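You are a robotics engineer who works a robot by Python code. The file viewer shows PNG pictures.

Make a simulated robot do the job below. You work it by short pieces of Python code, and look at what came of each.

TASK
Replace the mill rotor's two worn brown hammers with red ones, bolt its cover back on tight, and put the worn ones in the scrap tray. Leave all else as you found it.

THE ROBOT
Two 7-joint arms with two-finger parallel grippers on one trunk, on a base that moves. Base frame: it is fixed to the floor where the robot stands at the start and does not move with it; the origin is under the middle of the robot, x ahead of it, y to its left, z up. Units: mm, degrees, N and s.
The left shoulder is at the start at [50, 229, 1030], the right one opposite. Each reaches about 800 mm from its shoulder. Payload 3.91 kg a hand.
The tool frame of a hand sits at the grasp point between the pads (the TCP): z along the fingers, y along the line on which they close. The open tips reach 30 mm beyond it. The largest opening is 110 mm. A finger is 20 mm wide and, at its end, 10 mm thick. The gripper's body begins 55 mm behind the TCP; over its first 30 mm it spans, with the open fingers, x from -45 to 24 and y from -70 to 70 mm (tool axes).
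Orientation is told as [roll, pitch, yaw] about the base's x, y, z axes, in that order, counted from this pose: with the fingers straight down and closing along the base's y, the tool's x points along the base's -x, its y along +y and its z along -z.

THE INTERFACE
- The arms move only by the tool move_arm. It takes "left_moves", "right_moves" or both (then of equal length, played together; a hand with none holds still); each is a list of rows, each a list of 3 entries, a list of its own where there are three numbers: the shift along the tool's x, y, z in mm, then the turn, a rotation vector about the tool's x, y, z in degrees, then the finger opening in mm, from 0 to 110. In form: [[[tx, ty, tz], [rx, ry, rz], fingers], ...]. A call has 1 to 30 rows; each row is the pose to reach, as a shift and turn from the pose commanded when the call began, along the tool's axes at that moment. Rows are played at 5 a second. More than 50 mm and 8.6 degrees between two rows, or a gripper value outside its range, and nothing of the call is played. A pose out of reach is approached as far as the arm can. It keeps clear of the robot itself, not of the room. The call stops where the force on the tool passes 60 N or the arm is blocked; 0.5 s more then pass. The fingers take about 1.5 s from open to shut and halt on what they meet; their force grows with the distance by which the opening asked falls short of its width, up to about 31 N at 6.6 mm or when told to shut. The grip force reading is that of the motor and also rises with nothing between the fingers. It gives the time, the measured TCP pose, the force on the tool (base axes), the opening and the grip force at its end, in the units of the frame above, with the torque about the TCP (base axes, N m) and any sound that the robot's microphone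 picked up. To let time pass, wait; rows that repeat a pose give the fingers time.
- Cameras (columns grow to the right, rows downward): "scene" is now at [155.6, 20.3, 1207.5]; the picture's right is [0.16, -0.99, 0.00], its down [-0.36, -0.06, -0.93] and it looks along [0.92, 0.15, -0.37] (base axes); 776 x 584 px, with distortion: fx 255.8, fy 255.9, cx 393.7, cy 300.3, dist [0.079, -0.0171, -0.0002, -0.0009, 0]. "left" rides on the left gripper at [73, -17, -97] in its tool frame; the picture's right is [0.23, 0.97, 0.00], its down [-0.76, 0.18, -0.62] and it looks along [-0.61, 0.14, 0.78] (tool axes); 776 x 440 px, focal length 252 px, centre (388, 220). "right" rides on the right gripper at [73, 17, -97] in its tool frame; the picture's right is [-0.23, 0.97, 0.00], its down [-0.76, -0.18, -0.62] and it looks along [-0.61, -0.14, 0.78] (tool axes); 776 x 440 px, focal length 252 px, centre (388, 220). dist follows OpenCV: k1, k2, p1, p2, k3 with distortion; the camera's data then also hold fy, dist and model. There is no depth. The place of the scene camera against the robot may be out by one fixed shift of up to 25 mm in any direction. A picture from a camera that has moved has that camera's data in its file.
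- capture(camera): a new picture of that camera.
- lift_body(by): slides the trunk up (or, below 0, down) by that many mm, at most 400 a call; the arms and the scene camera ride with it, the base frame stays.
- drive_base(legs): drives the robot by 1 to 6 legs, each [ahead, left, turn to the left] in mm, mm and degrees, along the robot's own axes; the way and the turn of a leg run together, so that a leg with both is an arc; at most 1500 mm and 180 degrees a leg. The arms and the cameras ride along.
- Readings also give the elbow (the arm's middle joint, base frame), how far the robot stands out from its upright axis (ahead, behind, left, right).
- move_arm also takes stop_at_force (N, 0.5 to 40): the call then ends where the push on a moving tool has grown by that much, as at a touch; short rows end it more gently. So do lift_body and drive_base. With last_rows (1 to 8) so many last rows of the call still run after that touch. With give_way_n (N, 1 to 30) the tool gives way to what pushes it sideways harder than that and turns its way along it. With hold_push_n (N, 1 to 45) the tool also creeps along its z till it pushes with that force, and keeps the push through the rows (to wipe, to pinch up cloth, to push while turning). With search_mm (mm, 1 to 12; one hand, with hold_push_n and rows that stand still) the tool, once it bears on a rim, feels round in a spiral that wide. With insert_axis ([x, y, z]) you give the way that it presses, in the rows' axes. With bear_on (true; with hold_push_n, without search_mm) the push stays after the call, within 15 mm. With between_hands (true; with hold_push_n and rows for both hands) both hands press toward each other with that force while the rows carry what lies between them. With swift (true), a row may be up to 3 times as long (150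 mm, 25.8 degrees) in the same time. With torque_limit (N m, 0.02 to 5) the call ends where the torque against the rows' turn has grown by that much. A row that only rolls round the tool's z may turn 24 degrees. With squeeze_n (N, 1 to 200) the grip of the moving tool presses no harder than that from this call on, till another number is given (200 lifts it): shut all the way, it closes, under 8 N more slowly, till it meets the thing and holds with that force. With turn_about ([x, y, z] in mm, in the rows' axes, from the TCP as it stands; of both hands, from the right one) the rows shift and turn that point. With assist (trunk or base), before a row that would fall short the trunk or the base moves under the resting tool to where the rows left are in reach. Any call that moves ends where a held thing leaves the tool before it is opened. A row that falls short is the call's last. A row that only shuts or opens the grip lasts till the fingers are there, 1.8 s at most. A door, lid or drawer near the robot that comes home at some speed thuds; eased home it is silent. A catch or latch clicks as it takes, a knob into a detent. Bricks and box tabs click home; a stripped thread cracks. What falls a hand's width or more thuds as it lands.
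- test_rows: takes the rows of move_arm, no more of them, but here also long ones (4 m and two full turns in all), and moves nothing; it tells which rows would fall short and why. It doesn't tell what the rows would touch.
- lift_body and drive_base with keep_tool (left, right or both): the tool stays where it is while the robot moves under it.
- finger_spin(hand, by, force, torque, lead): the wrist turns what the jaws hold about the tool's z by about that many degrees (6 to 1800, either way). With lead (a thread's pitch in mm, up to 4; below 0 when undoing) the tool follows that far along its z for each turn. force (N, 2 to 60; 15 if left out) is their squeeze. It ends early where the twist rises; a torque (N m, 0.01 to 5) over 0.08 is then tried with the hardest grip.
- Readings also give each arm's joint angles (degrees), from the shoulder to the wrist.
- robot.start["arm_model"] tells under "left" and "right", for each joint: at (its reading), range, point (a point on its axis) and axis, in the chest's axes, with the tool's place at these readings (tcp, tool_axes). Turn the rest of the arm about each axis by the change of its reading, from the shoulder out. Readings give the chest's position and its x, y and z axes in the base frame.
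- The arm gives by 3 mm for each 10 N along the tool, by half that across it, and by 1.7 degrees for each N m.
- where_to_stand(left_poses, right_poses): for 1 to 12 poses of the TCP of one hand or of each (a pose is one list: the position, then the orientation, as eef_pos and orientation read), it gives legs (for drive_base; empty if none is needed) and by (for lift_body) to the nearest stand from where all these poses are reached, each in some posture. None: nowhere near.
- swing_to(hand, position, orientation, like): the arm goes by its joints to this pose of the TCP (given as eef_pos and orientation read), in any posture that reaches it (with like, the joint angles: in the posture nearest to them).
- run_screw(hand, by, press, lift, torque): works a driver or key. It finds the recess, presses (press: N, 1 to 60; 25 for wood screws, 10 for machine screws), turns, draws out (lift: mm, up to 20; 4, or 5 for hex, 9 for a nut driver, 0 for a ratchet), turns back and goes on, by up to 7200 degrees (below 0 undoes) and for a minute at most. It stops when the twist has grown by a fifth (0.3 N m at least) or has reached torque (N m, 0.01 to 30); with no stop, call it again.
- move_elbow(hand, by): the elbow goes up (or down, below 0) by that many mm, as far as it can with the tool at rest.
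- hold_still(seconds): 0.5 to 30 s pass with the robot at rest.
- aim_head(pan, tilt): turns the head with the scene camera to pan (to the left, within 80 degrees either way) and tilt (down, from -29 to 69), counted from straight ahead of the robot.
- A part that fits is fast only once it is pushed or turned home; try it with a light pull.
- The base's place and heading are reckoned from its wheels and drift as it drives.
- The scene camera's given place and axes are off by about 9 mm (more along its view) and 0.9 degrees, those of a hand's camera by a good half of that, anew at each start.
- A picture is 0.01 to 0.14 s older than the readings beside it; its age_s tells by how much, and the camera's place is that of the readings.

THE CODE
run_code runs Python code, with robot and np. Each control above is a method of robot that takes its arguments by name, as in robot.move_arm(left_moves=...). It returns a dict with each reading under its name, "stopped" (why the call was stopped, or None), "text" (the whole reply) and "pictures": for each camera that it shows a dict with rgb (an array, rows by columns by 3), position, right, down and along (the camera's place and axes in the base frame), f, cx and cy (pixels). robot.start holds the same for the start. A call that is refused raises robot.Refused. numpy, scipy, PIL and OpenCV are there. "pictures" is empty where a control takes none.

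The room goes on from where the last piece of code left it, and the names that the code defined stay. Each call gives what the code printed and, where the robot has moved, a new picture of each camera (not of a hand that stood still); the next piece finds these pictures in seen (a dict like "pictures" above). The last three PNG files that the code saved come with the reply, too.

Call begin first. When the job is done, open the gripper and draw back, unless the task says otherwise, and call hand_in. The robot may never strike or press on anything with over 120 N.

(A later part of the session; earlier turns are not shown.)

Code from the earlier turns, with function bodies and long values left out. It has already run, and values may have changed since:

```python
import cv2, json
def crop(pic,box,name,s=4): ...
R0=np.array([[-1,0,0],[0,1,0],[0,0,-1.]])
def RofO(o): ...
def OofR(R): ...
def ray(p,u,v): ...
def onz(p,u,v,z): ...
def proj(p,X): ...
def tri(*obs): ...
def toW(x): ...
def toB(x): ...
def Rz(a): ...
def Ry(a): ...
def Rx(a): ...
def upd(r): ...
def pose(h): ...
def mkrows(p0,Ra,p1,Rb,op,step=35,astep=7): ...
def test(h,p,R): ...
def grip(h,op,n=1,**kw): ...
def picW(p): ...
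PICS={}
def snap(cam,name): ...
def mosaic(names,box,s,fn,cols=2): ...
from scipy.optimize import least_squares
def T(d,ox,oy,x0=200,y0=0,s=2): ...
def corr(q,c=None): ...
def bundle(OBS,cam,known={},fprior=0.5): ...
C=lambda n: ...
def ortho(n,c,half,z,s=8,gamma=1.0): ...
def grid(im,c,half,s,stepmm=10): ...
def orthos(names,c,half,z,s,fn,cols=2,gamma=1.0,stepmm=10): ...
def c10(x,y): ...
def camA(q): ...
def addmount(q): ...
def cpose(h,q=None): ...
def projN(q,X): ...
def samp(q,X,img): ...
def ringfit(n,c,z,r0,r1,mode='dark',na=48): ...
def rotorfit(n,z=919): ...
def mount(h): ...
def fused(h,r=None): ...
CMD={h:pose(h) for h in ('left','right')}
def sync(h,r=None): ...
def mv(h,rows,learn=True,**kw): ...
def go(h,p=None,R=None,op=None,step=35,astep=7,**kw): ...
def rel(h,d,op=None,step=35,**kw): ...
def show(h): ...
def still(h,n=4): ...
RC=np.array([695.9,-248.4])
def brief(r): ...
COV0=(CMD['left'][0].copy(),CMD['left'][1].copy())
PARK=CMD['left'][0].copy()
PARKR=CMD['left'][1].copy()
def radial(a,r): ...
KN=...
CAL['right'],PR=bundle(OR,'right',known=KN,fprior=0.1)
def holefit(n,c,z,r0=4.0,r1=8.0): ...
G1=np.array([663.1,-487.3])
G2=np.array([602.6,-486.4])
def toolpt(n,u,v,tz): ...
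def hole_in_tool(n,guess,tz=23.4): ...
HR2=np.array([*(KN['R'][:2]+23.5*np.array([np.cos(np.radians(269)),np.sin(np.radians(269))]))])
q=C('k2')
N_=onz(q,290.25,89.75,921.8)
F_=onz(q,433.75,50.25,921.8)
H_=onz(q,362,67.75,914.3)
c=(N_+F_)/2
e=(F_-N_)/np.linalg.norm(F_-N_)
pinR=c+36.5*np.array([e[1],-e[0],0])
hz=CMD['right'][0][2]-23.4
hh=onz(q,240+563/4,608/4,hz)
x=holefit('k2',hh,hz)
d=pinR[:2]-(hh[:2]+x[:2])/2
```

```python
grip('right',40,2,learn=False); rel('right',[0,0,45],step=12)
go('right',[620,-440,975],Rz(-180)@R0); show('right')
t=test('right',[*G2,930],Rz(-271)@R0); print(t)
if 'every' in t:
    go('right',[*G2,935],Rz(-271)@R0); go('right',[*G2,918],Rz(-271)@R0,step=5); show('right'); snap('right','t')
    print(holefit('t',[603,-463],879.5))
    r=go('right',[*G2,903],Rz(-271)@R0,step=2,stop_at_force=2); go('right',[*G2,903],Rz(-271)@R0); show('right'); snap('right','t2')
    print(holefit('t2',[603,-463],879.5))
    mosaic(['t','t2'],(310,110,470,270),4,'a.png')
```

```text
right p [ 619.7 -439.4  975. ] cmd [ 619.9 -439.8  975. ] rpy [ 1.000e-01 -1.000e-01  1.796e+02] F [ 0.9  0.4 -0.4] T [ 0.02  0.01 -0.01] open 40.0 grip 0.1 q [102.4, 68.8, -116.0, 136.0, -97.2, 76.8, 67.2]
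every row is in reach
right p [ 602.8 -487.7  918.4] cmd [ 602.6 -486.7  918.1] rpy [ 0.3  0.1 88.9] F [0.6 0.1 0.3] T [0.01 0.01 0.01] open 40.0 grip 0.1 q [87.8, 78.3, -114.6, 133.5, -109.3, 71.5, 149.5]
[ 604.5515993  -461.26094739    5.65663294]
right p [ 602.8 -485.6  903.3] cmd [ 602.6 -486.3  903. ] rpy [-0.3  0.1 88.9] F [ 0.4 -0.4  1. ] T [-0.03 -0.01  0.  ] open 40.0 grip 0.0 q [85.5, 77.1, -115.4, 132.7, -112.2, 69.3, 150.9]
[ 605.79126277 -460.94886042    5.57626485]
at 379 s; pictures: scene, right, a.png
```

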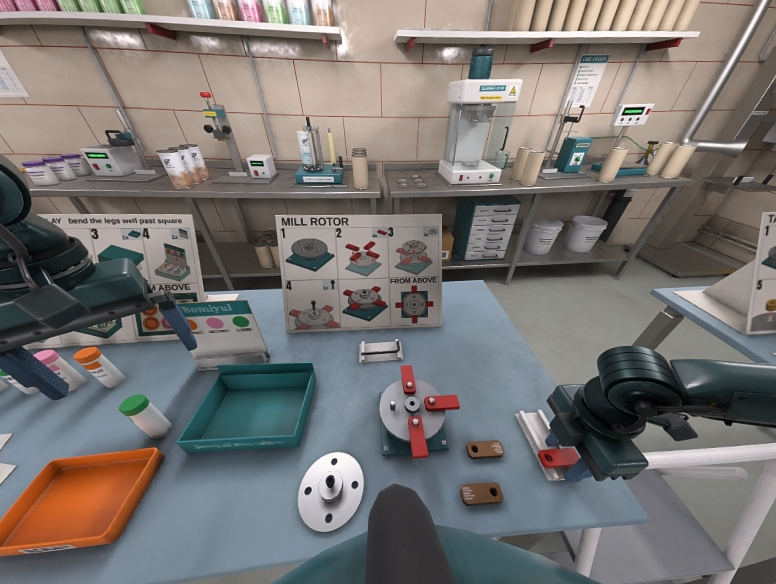

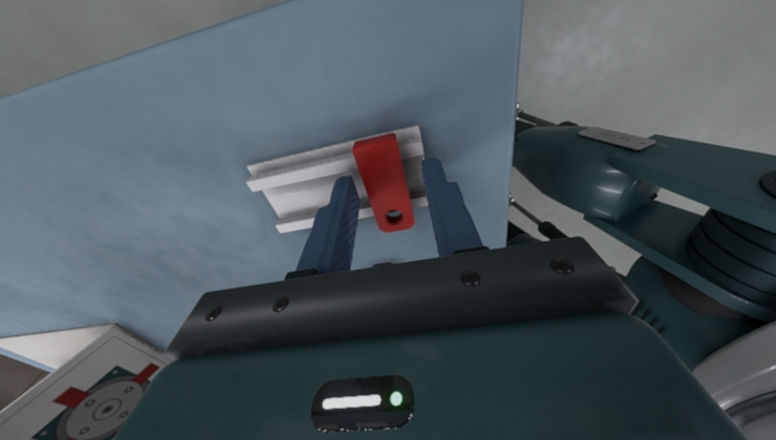

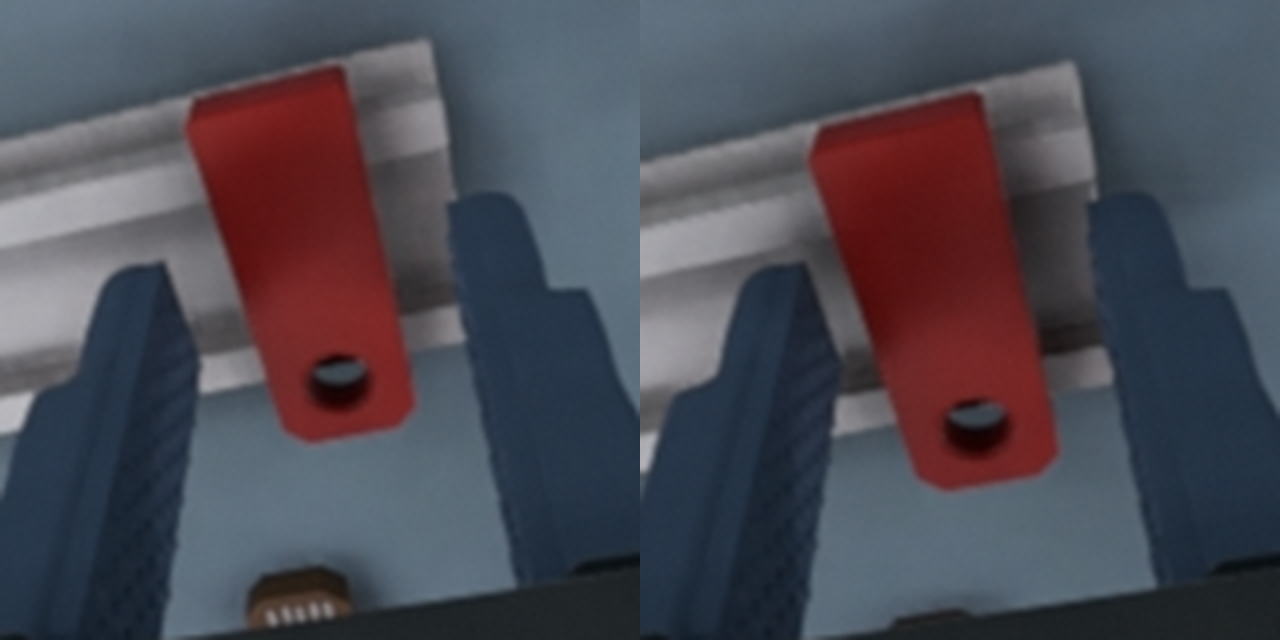

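```python
rel('right',[1.5,0,0],learn=False)
grip('right',0,2,learn=False); show('right'); print(still('right'))
rel('right',[0,0,12],step=2); rel('right',[0,0,60],step=15); snap('right','k3'); ht=hole_in_tool('k3',[-24.5,0]); print(ht)
go('right',[650,-380,985],Rz(-181)@R0,step=25)
Rp=Rz(-91)@R0
tgt=KN['L'][:2]-(Rp@ht[0])[:2]; print(tgt)
go('right',[*tgt,985],Rp,step=25); go('right',[*tgt,962],Rp,step=10); go('right',[*tgt,958],Rp); show('right'); snap('right','k4'); print(hole_in_tool('k4',[-24.5,0]))
crop(PICS['k4'],(270,100,510,300),'a.png',5)
```

```text
right p [ 603.7 -484.6  902. ] cmd [ 604.1 -486.3  903. ] rpy [-0.4  0.1 88.9] F [-0.3  0.1  0.5] T [ 0.01 -0.02  0.01] open 23.8 grip 30.4 q [85.4, 76.9, -115.4, 132.4, -112.2, 69.1, 150.8]
(array([ 0.36725292, -0.18741743,  1.4       ]), array([ 0.02997676, -0.04797284, -0.02      ]))
(array([-24.62896363,  -0.54830628,  23.4008841 ]), np.float64(5.929209599294308))
[ 697.42397799 -187.18708075]
!! off by [-2.9  2.6 -1.2]
right p [ 699.2 -189.1  958.3] cmd [ 698.  -187.8  958.1] rpy [  0.   0. -91.] F [-0.2 -0.6  0. ] T [-0.    0.04 -0.02] open 23.8 grip 30.7 q [86.5, 15.9, -99.6, 102.0, -95.5, 80.4, -2.3]
(array([-24.07424735,   0.34330066,  23.39993673]), np.float64(5.767848009318779))
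at 392 s; pictures: scene, right, a.png
```

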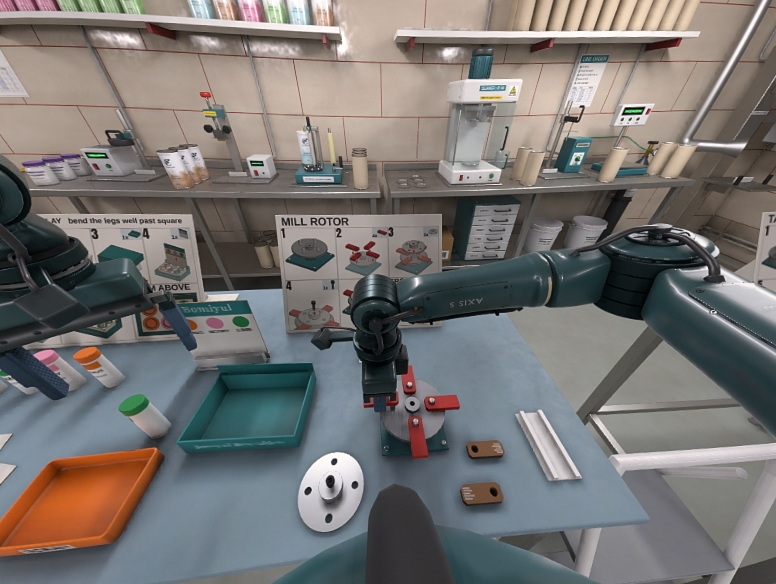

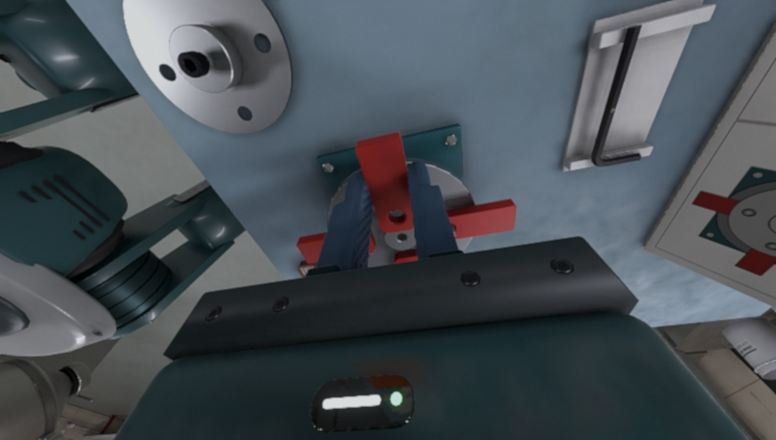

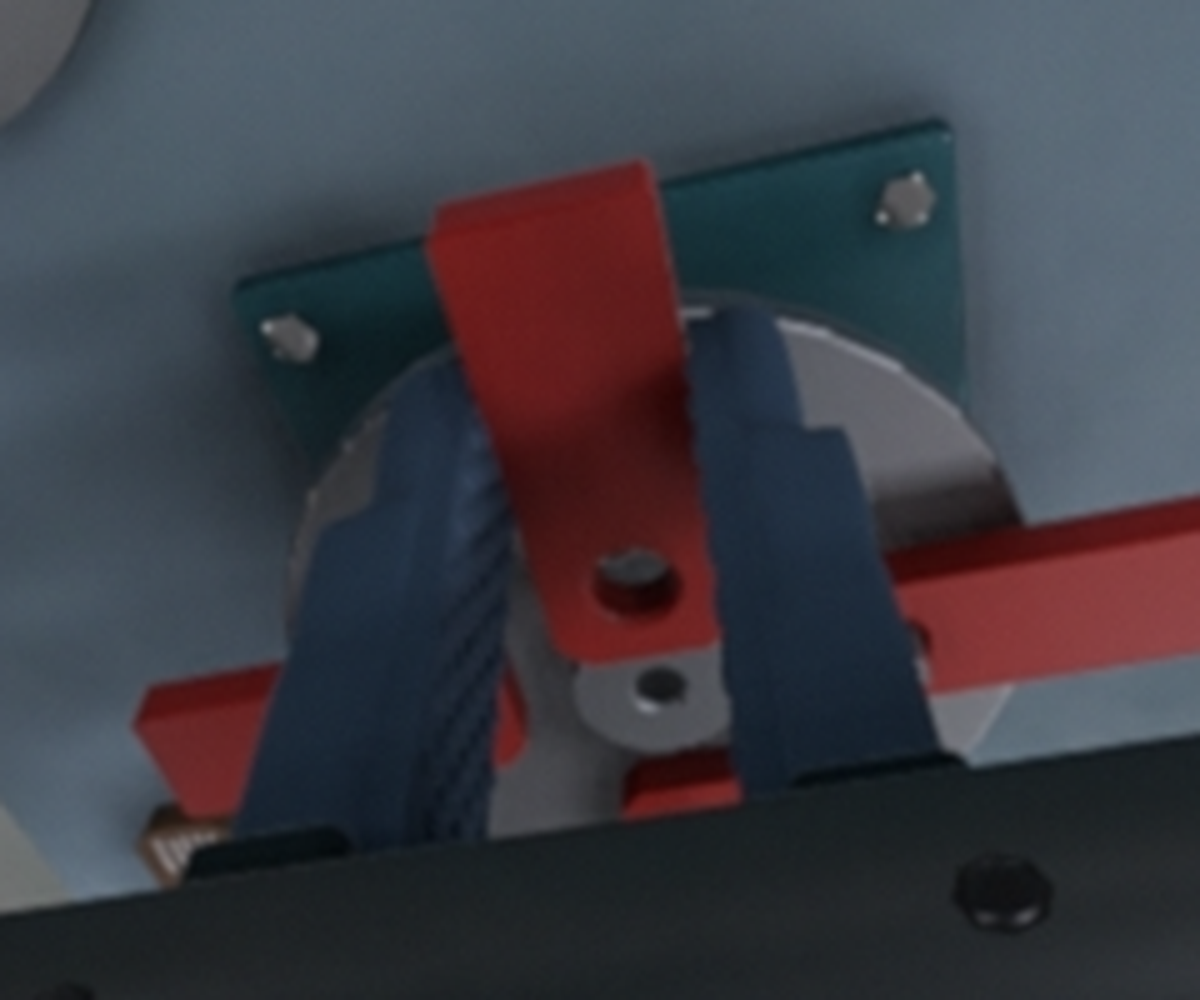

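```python
def refit(n,obs,P):
    q=C(n)
    def res(x):
        o=dict(q);o['position']=q['position']+x
        return np.r_[np.ravel([proj(o,P[k])-uv for k,uv in obs.items()]),x/1.0*0.4]
    s=least_squares(res,np.zeros(3)); o=dict(q);o['position']=q['position']+s.x
    print('shift',s.x.round(2),'res',s.fun[:-3].round(1)); return o,s.x
PA_=dict(PR);PA_.update(KN)
o,sh=refit('k4',dict(H=(402,237.6),NL=(328.2,167.6),FL=(451.2,140.4)),PA_)
m,M=mount('right'); Rt=camA(PICS['k4'])@M.T; pt=PICS['k4']['position']-Rt@m+sh
hh=onz(o,397.6,217.4,pt[2]-23.4); print(pt,hh,KN['L'])
d=KN['L'][:2]-hh[:2]; print(d)
```

```text
shift [ 0.43 -0.21 -2.35] res [ 0.2 -1.  -0.2  0.   0.   0.7]
[ 699.64393485 -188.90076653  956.37572021] [ 699.58181563 -213.18141512  932.97572021] [ 696.44592053 -211.80272401  921.8       ]
[-3.1358951   1.37869111]
at 392 s; pictures: none, as the robot has not moved
```

```python
rel('right',[-2.8,1.0,-2],learn=False); show('right'); snap('right','k5')
r=rel('right',[0,0,-22],step=1,stop_at_force=3,learn=False); show('right'); print(still('right')); snap('right','t')
mosaic(['k5','t'],(310,120,480,280),4,'a.png')
```

```text
right p [ 695.2 -187.4  956.5] cmd [ 695.2 -186.8  956.1] rpy [  0.    0.  -91.1] F [ 0.1 -0.  -1.5] T [-0.   -0.02  0.01] open 23.8 grip 31.3 q [86.3, 15.6, -99.8, 102.5, -95.9, 80.3, -1.5]
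STOP stopped in row 6 (right hand): the force on the tool changed by as much as was asked; the commanded pose now lies on the row's line, as far along as the tool got
right p [ 696.2 -190.   953.4] cmd [ 696.2 -190.   953.4] rpy [  0.   0. -91.] F [-0.8 -0.4 -0.4] T [-0.02 -0.01  0.  ] open 23.8 grip 30.8 q [86.0, 15.7, -100.0, 102.4, -96.2, 80.1, -1.7]
(array([-1.311922  , -2.57077044,  1.        ]), array([-0.12367294, -0.00223698,  0.01      ]))
at 395 s; pictures: scene, right, a.png
```

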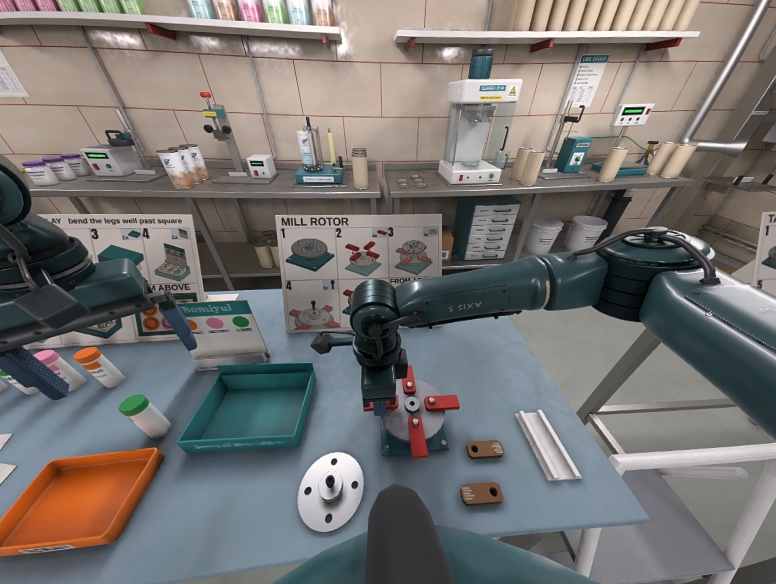

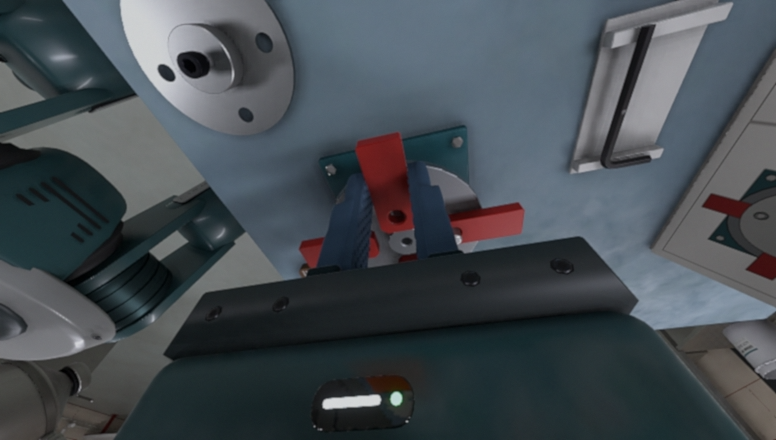

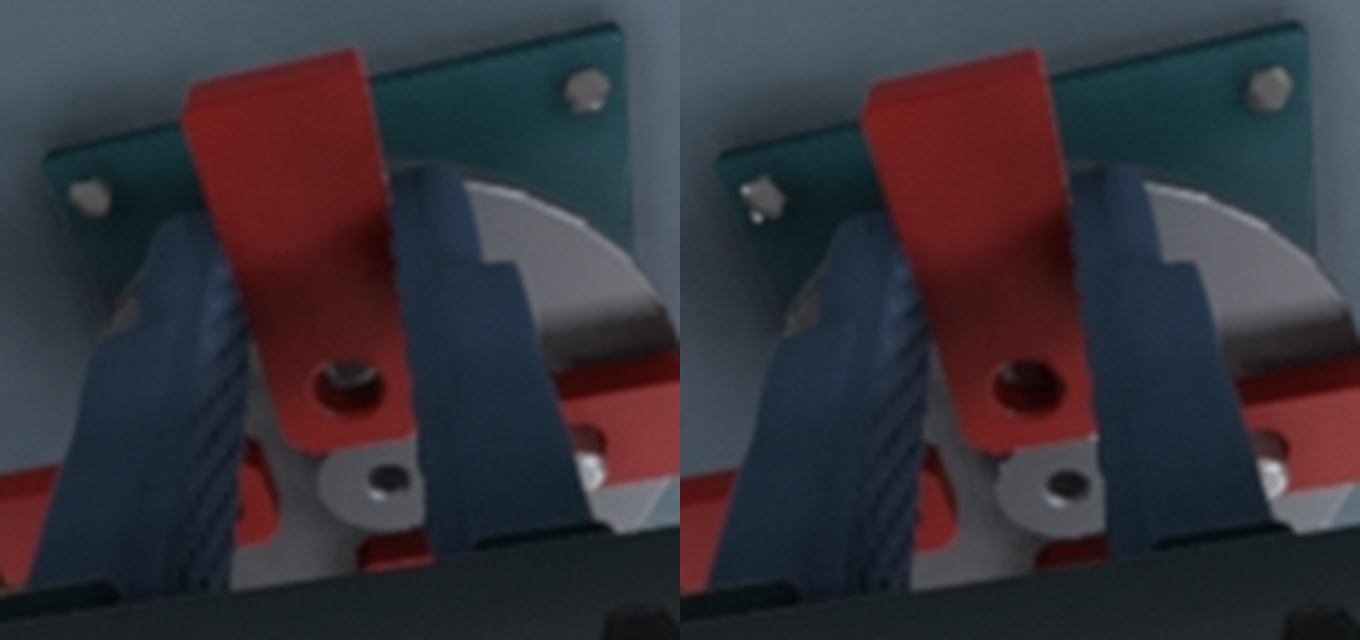

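```python
def insert(h,zgoal,F0=np.zeros(3),dz=1.0,gain=0.2,n=30,fmax=5):
    for i in range(n):
        F,Tq=still(h,3); F=F-F0; z=CMD[h][0][2]
        lat=np.where(np.abs(F[:2])>1.0,F[:2]*gain,0); lat=np.clip(lat,-0.7,0.7)
        print('z %.1f'%z,'F',F.round(1),'T',Tq.round(2),'lat',lat.round(2))
        if z<=zgoal+0.05: return True
        down=0 if F[2]>fmax else min(dz if np.linalg.norm(F)>2.0 else 2*dz,z-zgoal)
        if down==0 and not lat.any(): return False
        rel(h,[lat[0],lat[1],-down],learn=False)
rel('right',[-0.3,-0.8,0],learn=False)
ok=insert('right',935.6,np.array([0,0,-0.9])); print(ok); show('right'); snap('right','t'); crop(PICS['t'],(310,120,480,280),'a.png',5)
```

```text
z 953.4 F [ 0.2 -0.3  0.6] T [-0.02  0.    0.02] lat [0. 0.]
z 951.4 F [-2.   0.1  5.1] T [-0.14  0.04 -0.04] lat [-0.41  0.  ]
z 951.4 F [ 0.7 -0.1  4.6] T [-0.21  0.04 -0.03] lat [0. 0.]
z 950.4 F [ 0.  -0.7  6.9] T [-0.21  0.03 -0.03] lat [0. 0.]
False
right p [ 697.1 -187.8  955. ] cmd [ 695.5 -190.8  950.4] rpy [  0.   -0.3 -91.1] F [ 0.  -0.7  6. ] T [-0.21  0.03 -0.03] open 23.8 grip 30.7 q [86.1, 15.3, -100.0, 102.0, -96.1, 80.3, -1.7]
at 400 s; pictures: scene, a.png
```

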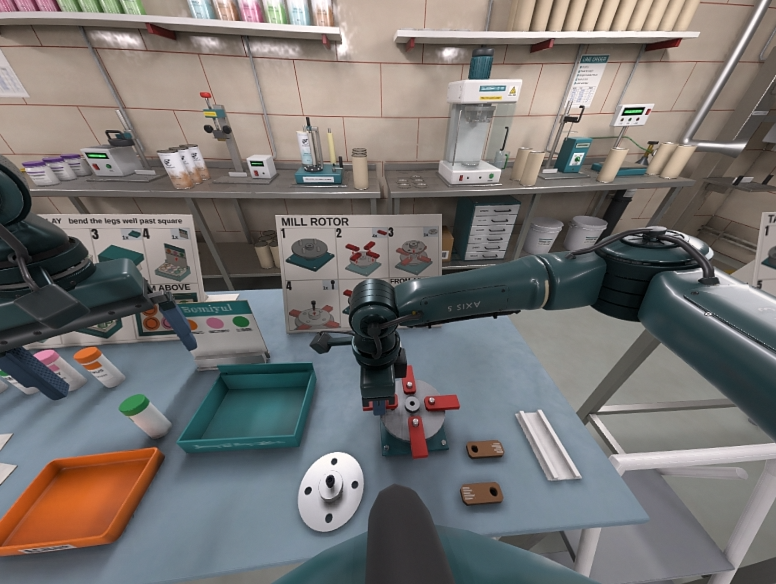

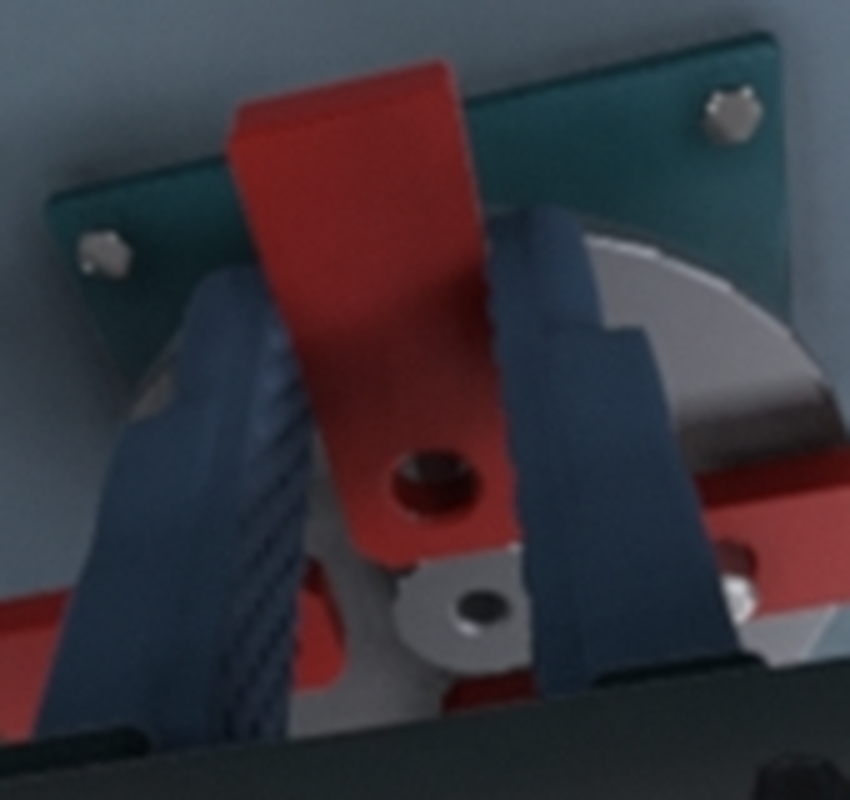

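```python
rel('right',[0,0,4],learn=False); rel('right',[-0.5,-1.6,0],learn=False); show('right'); snap('right','k6')
ok=insert('right',935.6,np.array([0,0,-0.9]),fmax=3.5); print(ok); show('right'); snap('right','t'); mosaic(['k6','t'],(310,120,480,280),4,'a.png')
```

```text
right p [ 695.9 -189.3  954.8] cmd [ 695.  -192.4  954.4] rpy [  0.    0.1 -91. ] F [-0.6  0.5 -1.5] T [ 0.01 -0.02 -0.03] open 23.8 grip 30.8 q [86.1, 16.0, -99.9, 102.8, -96.1, 80.1, -1.6]
z 954.4 F [-0.3 -1.   0.1] T [0.   0.01 0.  ] lat [ 0.   -0.21]
z 952.4 F [ 0.3 -1.1  0.7] T [-0.07  0.02 -0.02] lat [ 0.   -0.22]
z 950.4 F [ 2.4 -0.9  3.4] T [-0.06 -0.09  0.03] lat [0.47 0.  ]
z 949.4 F [ 1.4 -1.6 -0.3] T [ 0.02 -0.01  0.02] lat [ 0.28 -0.31]
z 948.4 F [-0.2  0.3 -0.7] T [ 0.01 -0.04  0.01] lat [0. 0.]
z 946.4 F [0.4 0.6 0.3] T [ 0.02 -0.01 -0.02] lat [0. 0.]
z 944.4 F [-0.4  0.3  0.4] T [ 0.02 -0.    0.  ] lat [0. 0.]
z 942.4 F [0.6 0.6 0.3] T [-0.02 -0.01 -0.01] lat [0. 0.]
z 940.4 F [ 0.3 -1.4  0.9] T [-0.01 -0.01 -0.03] lat [ 0.   -0.28]
z 938.4 F [-0.2 -0.7 -0.5] T [0.01 0.01 0.01] lat [0. 0.]
z 936.4 F [0.1 0.1 0.8] T [-0.01  0.03 -0.01] lat [0. 0.]
z 935.6 F [ 0.6 -1.1  3.2] T [-0.03  0.04  0.01] lat [ 0.   -0.21]
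True
right p [ 696.  -189.6  936.6] cmd [ 695.8 -193.4  935.6] rpy [ -0.1   0.1 -90.8] F [ 0.6 -1.1  2.3] T [-0.03  0.04  0.01] open 23.8 grip 31.1 q [84.3, 15.8, -101.2, 101.7, -98.0, 78.7, -2.0]
at 415 s; pictures: scene, right, a.png
```

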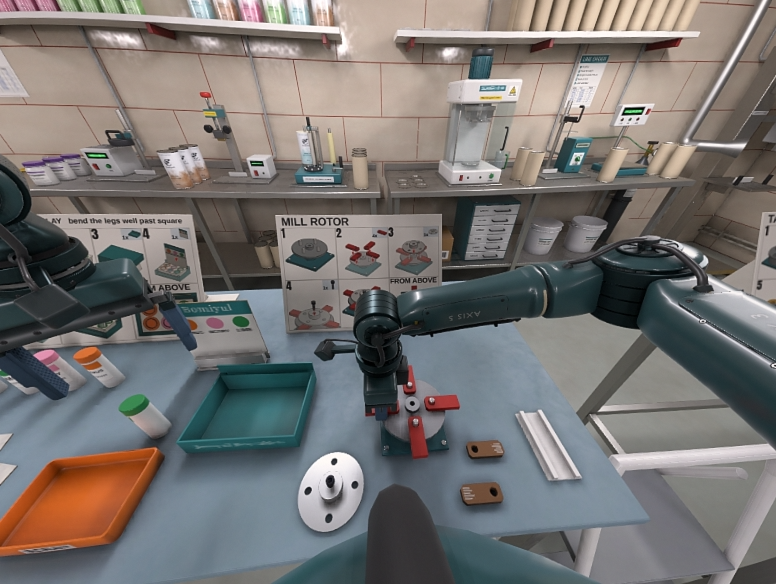

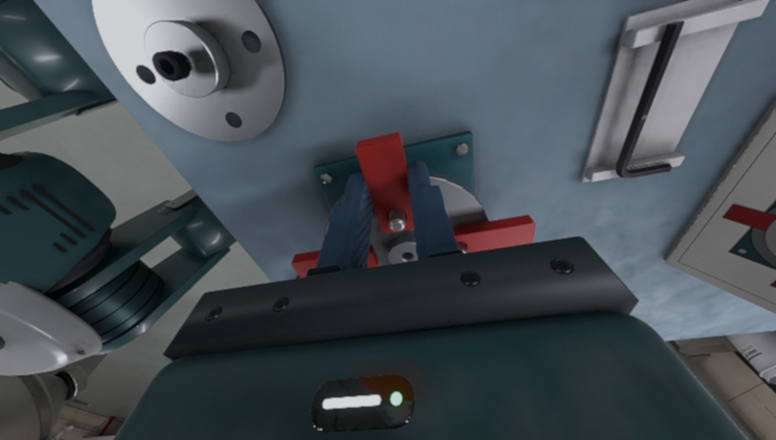

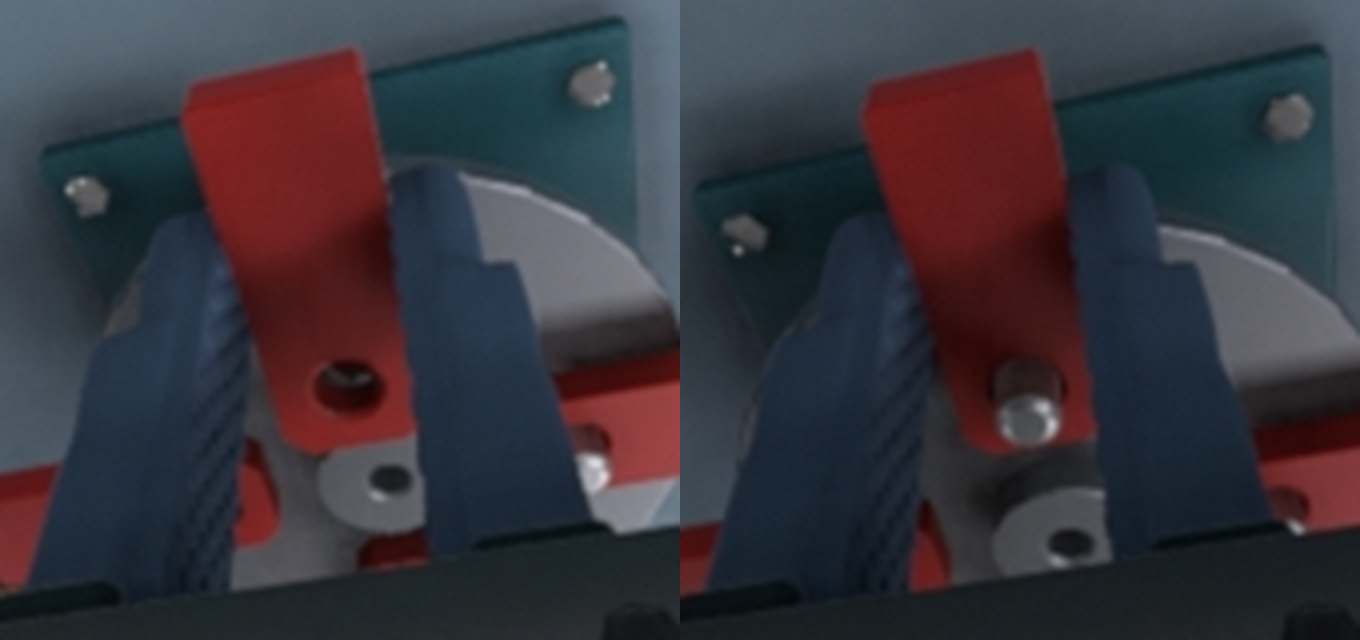

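```python
grip('right',40,2,learn=False); sync('right'); rel('right',[0,0,50],step=12)
go('right',[696,-250,1010],Rz(-91)@R0,op=110); upd(robot.hold_still(seconds=0.5)); snap('right','v1')
orthos(['v1'],RC,100,913.3,5,'a.png',1,stepmm=20)
go('right',[680,-520,1080],Rz(-91)@R0); show('right')
go('left',[620,-60,1010],Rz(44)@R0,op=60); go('left',[*PARK[:2],940],PARKR); go('left',[*PARK[:2],925],PARKR); show('left'); snap('left','t')
mosaic(['park1','t'],(280,60,500,260),3,'b.png')
```

```text
right p [ 678.9 -521.3 1077.7] cmd [ 679.7 -520.3 1079.4] rpy [  0.2  -0.1 -91.4] F [ 0.2 -0.7  0.9] T [-0.01  0.   -0.03] open 109.6 grip 0.0 q [97.0, 76.4, -88.5, 120.4, -84.5, 96.3, -44.5]
left p [ 599. -109.  925.] cmd [ 598.6 -108.4  925. ] rpy [ 0.  -0.1 44.3] F [ 0.9  0.5 -0.4] T [0.   0.01 0.03] open 60.0 grip 0.1 q [69.2, 32.8, -92.1, 129.4, -112.0, 90.8, -38.9]
at 424 s; pictures: scene, right, left, a.png, b.png
```

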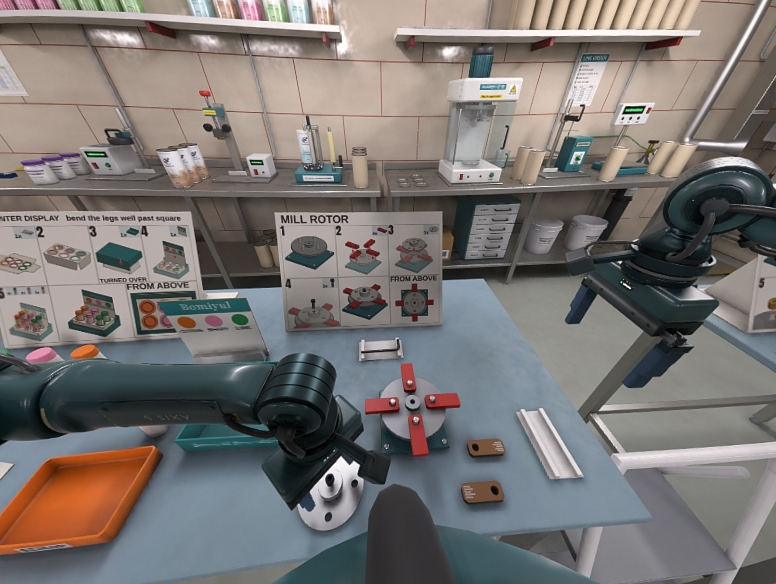

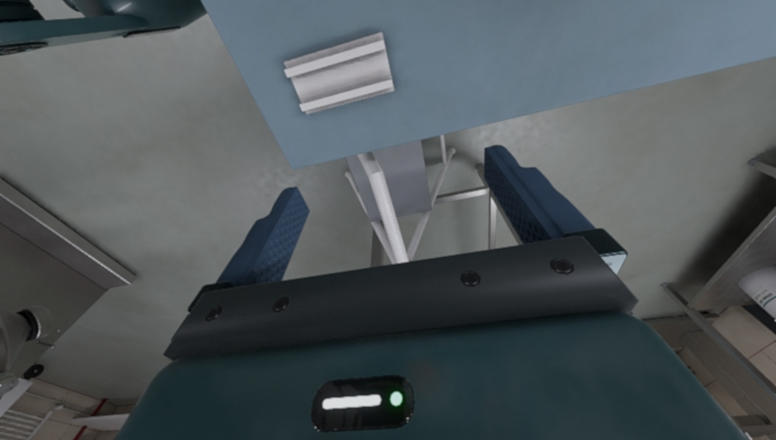

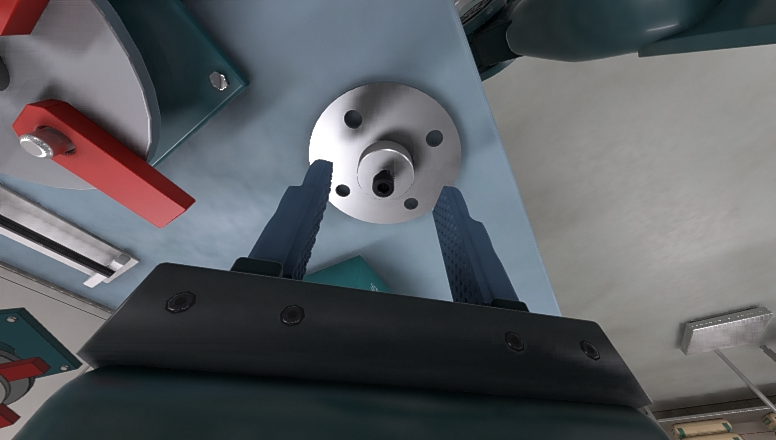

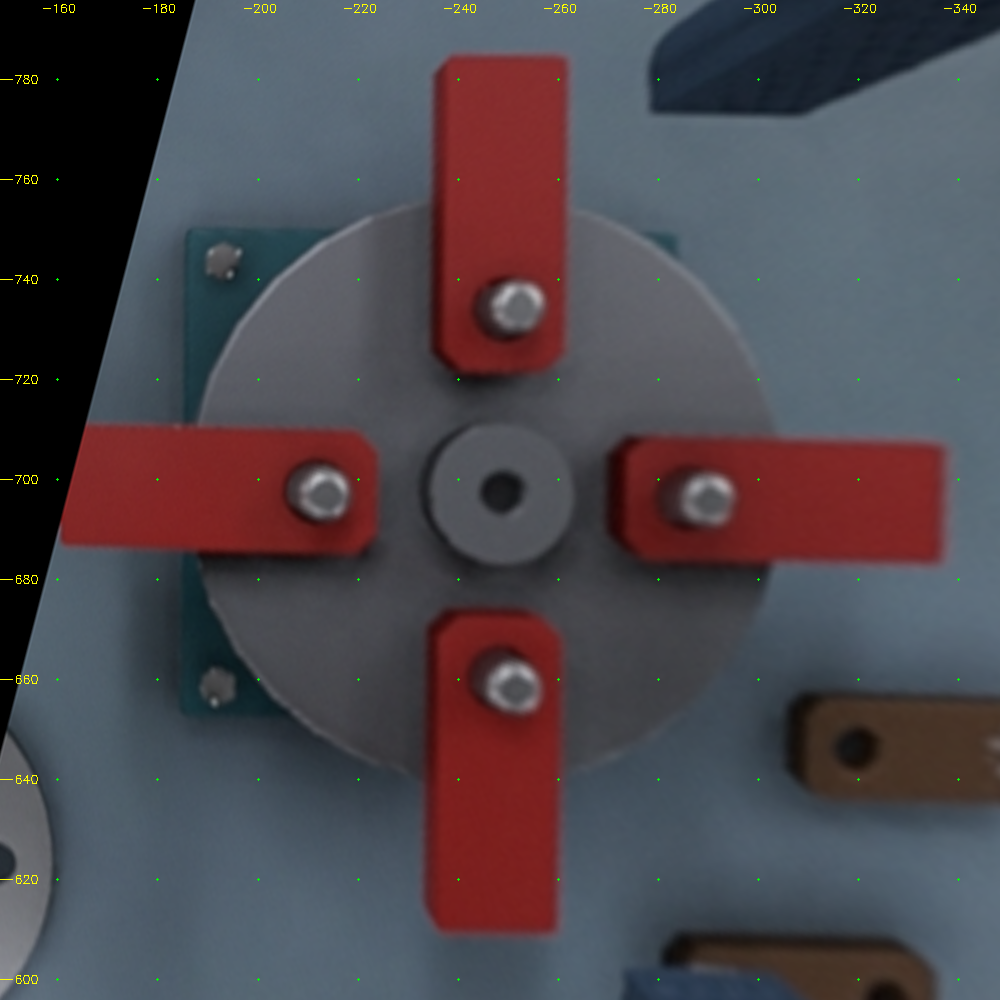

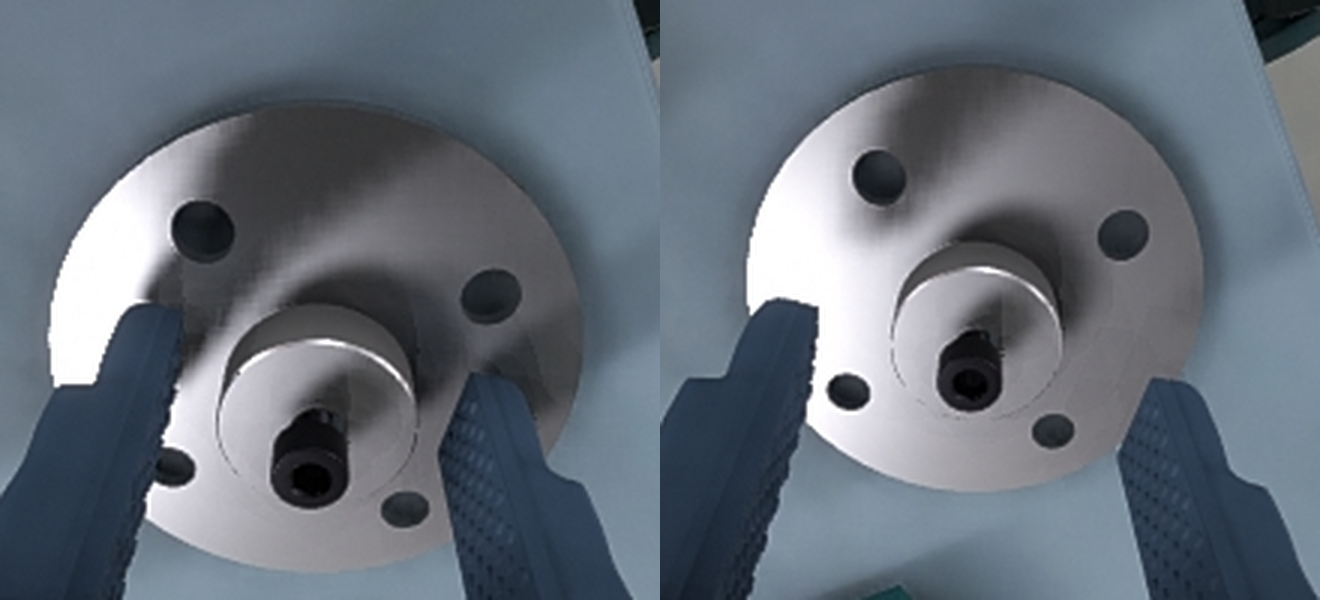

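```python
def camframe(n):
    h=PICS[n]['cam']; m,M=mount(h); R=camA(PICS[n])@M.T; return PICS[n]['position']-R@m,R
def covholes(n,tz=32.4,guess=((25.8,-25.8),(25.8,25.8))):
    p,R=camframe(n); out=[]
    for g in guess:
        X=p+R@np.array([*g,tz]); x=ringfit(n,X,X[2],3.0,7.5,'edge'); x=ringfit(n,x,X[2],4.2,6.5,'edge')
        out.append([*(R.T@(np.array([x[0],x[1],X[2]])-p))[:2],x[2]])
    return np.array(out).round(2).tolist()
go('left',[*PARK[:2],905],PARKR,op=52,step=5); go('left',PARK+[0,0,0.3],PARKR,step=2,stop_at_force=3); show('left'); snap('left','t')
for n in ('cov1','park0','park1','t'): print(n,covholes(n))
mosaic(['park1','t'],(280,60,500,260),3,'b.png')
```

```text
left p [ 597.3 -109.6  895.7] cmd [ 598.3 -108.4  895.5] rpy [ 0.   0.  44.2] F [-0.5  1.1 -0.1] T [-0.01  0.    0.02] open 52.1 grip 0.0 q [66.2, 32.5, -95.1, 126.8, -116.8, 88.1, -40.0]
cov1 [[23.3, -25.34, 5.32], [23.59, 25.7, 4.47]]
park0 [[23.22, -25.26, 5.38], [22.8, 26.45, 5.4]]
park1 [[23.16, -25.27, 5.4], [22.79, 26.49, 5.39]]
t [[21.21, -25.0, 5.44], [20.99, 27.09, 5.45]]
at 426 s; pictures: scene, left, b.png
```

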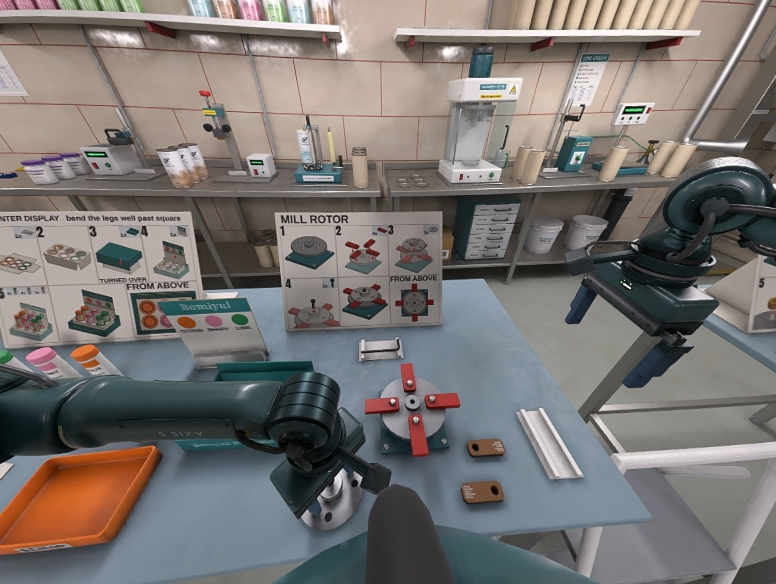

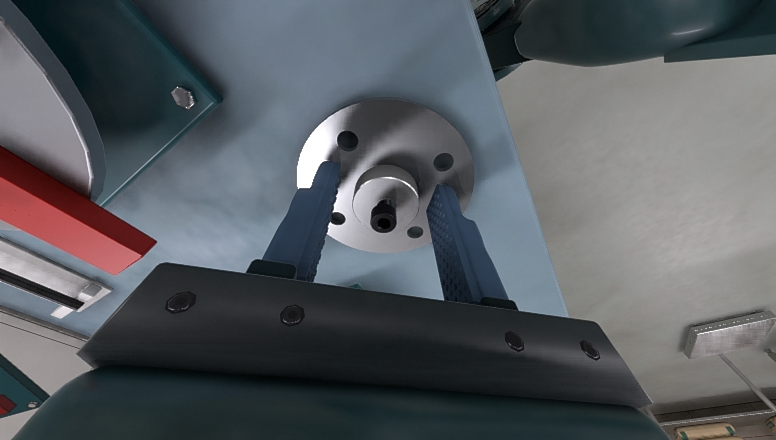

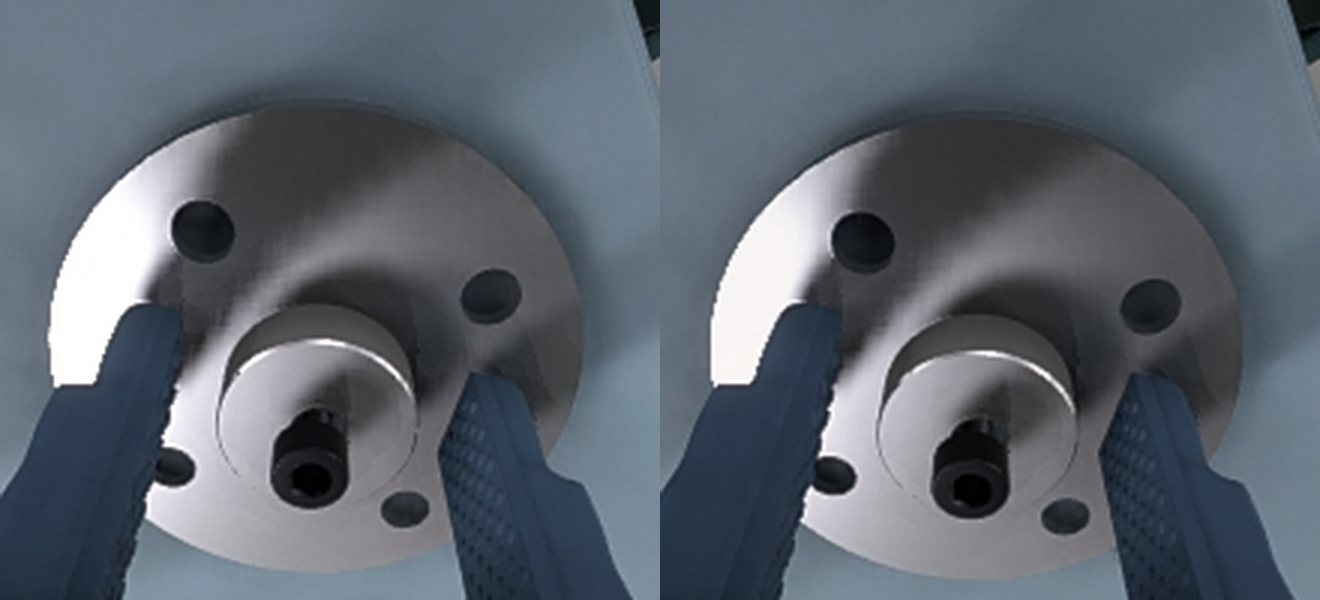

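```python
mv('left',[[[-1.55,0.35,-0.8],[0,0,0],52]]*2,learn=False); snap('left','t'); print(covholes('t'))
grip('left',0,2,learn=False); show('left'); snap('left','t'); print(covholes('t'))
rel('left',[0,0,15],step=3); print(still('left')); rel('left',[0,0,85],step=15)
go('left',[*COV0[0][:2],996],COV0[1],step=20); go('left',[*COV0[0][:2],980],COV0[1],step=8);go('left',[*COV0[0][:2],972.3],COV0[1],step=4); show('left'); snap('left','cov2'); print(covholes('cov2'))
mosaic(['cov1','cov2'],(260,0,560,270),2,'b.png')
```

```text
[[22.75, -24.73, 5.42], [22.52, 27.07, 5.41]]
left p [ 599.3 -108.2  896.9] cmd [ 599.2 -107.1  896.3] rpy [-0.2  0.2 44.2] F [-0.2 -0.4  0. ] T [ 0.16  0.08 -0.03] open 35.9 grip 31.1 q [66.3, 33.1, -94.9, 126.9, -116.7, 87.7, -40.5]
[[23.47, -25.31, 5.37], [23.06, 26.41, 5.43]]
(array([ 0.15000915,  1.09430218, -4.1       ]), array([0.01199321, 0.00749419, 0.        ]))
left p [ 695.5 -249.4  972.1] cmd [ 695.2 -248.7  972.3] rpy [ 0.1 -0.1 44.2] F [-0.6 -0.1 -4.1] T [ 0.    0.02 -0.02] open 35.9 grip 31.0 q [77.6, 5.3, -86.5, 93.7, -102.2, 93.2, -47.9]
[[23.52, -25.4, 5.33], [23.87, 25.69, 4.59]]
at 436 s; pictures: scene, left, b.png
```

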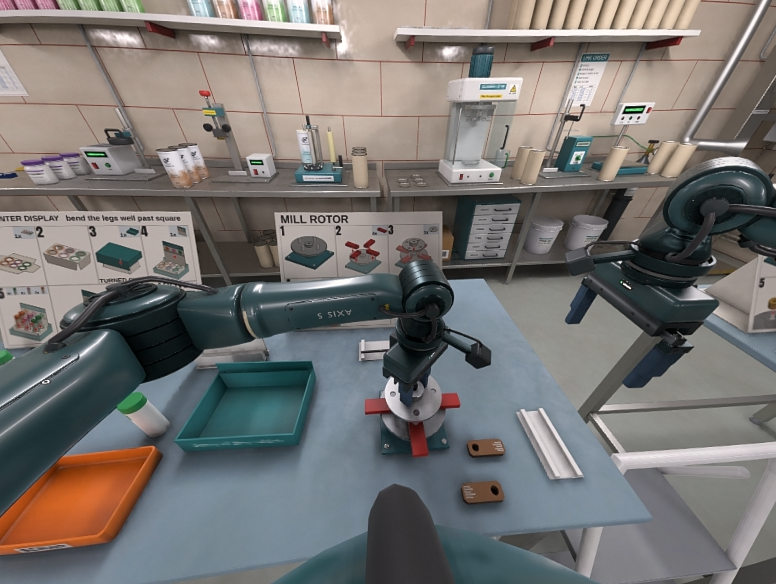

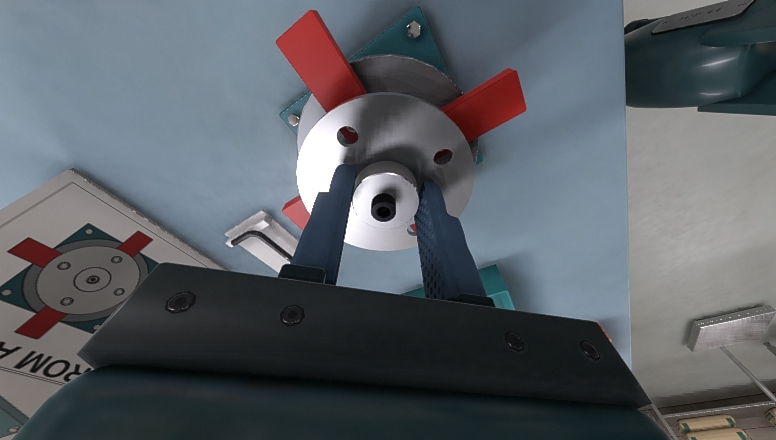

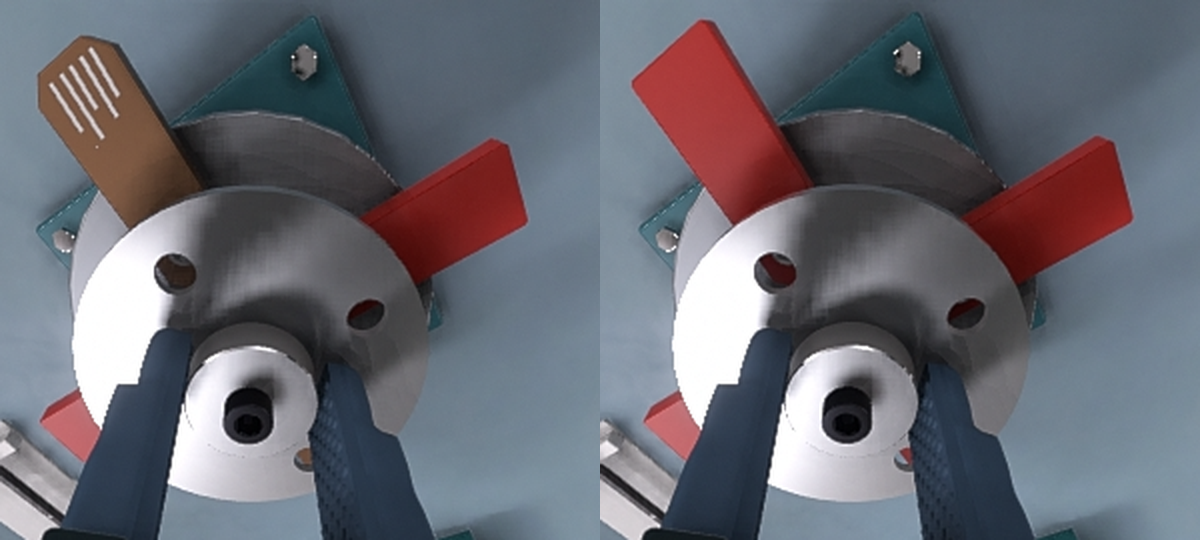

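```python
def relshift(nref,n,feats):
    # feats: (world xyz, half size). compare with both pictures given the reference's camera pose
    PICS['_tmp']=dict(PICS[nref]); PICS['_tmp']['rgb']=PICS[n]['rgb']; out=[]
    for X,half in feats:
        a=ortho(nref,X[:2],half,X[2],6).astype('f4');b=ortho('_tmp',X[:2],half,X[2],6).astype('f4')
        ga=a[...,0]-a[...,2]*0.7;gb=b[...,0]-b[...,2]*0.7
        W=np.eye(2,3,dtype='f4'); cc,W=cv2.findTransformECC(ga,gb,W,cv2.MOTION_TRANSLATION,(3,100,1e-5),None,5)
        out.append([-W[1,2]/6,-W[0,2]/6,cc])
    return np.array(out).round(2)
FE=[([610,-247,913],17),([644.4,-299.2,870],14),([783,-250,913],13)]
print(relshift('cov1','cov2',FE)); print(covholes('cov0'))
```

```text
[[-1.46  0.22  1.  ]
 [-1.26 -0.02  0.98]
 [-1.14 -0.15  0.99]]
[[23.44, -25.91, 4.99], [22.47, 26.94, 4.71]]
at 436 s; pictures: none, as the robot has not moved
```

```python
rel('left',[-1.15,0.15,0],learn=False); still('left'); snap('left','cov3'); print(relshift('cov1','cov3',FE))
rel('left',[0,0,-7],step=2,learn=False)
ok=insert('left',951.0,np.array([0,0,-4.1]),fmax=6); print(ok); show('left'); snap('left','cov4'); mosaic(['cov0','cov4'],(260,0,560,270),2,'b.png')
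print(relshift('cov0','cov4',FE))
```

```text
[[-0.02 -0.86  1.  ]
 [ 0.42 -1.31  0.98]
 [ 1.06  0.15  0.99]]
z 965.3 F [-0.2 -0.1  0. ] T [0.02 0.03 0.  ] lat [0. 0.]
z 963.3 F [-0.  -0.2  0.4] T [-0.02 -0.04  0.  ] lat [0. 0.]
z 961.3 F [ 0.9 -0.   0.5] T [ 0.01 -0.    0.01] lat [0. 0.]
z 959.3 F [ 0.6 -0.4 -0.2] T [ 0.01  0.01 -0.04] lat [0. 0.]
z 957.3 F [-0.1 -0.2  0. ] T [-0.03 -0.    0.03] lat [0. 0.]
z 955.3 F [ 1.9 -1.5  3.7] T [-0.13  0.05  0.05] lat [ 0.38 -0.29]
z 954.3 F [ 1.1 -1.3  0.5] T [-0.03 -0.01 -0.01] lat [ 0.23 -0.26]
z 952.3 F [ 2.8 -0.8  1.4] T [-0.09 -0.11 -0.03] lat [0.56 0.  ]
z 951.3 F [-0.7  0.1  1.5] T [-0.01 -0.01  0.04] lat [0. 0.]
z 951.0 F [0.7 0.3 4.1] T [-0.04  0.01 -0.01] lat [0. 0.]
True
left p [ 693.8 -249.2  951.5] cmd [ 695.2 -249.1  951. ] rpy [ 0.1 -0.1 44.1] F [0.7 0.3 0. ] T [-0.04  0.01 -0.01] open 35.9 grip 31.7 q [75.9, 5.4, -88.3, 93.3, -104.1, 91.2, -48.1]
[[-0.05 -0.43  1.  ]
 [ 0.19 -0.45  0.98]
 [-0.11 -0.02  1.  ]]
at 450 s; pictures: scene, left, b.png
```

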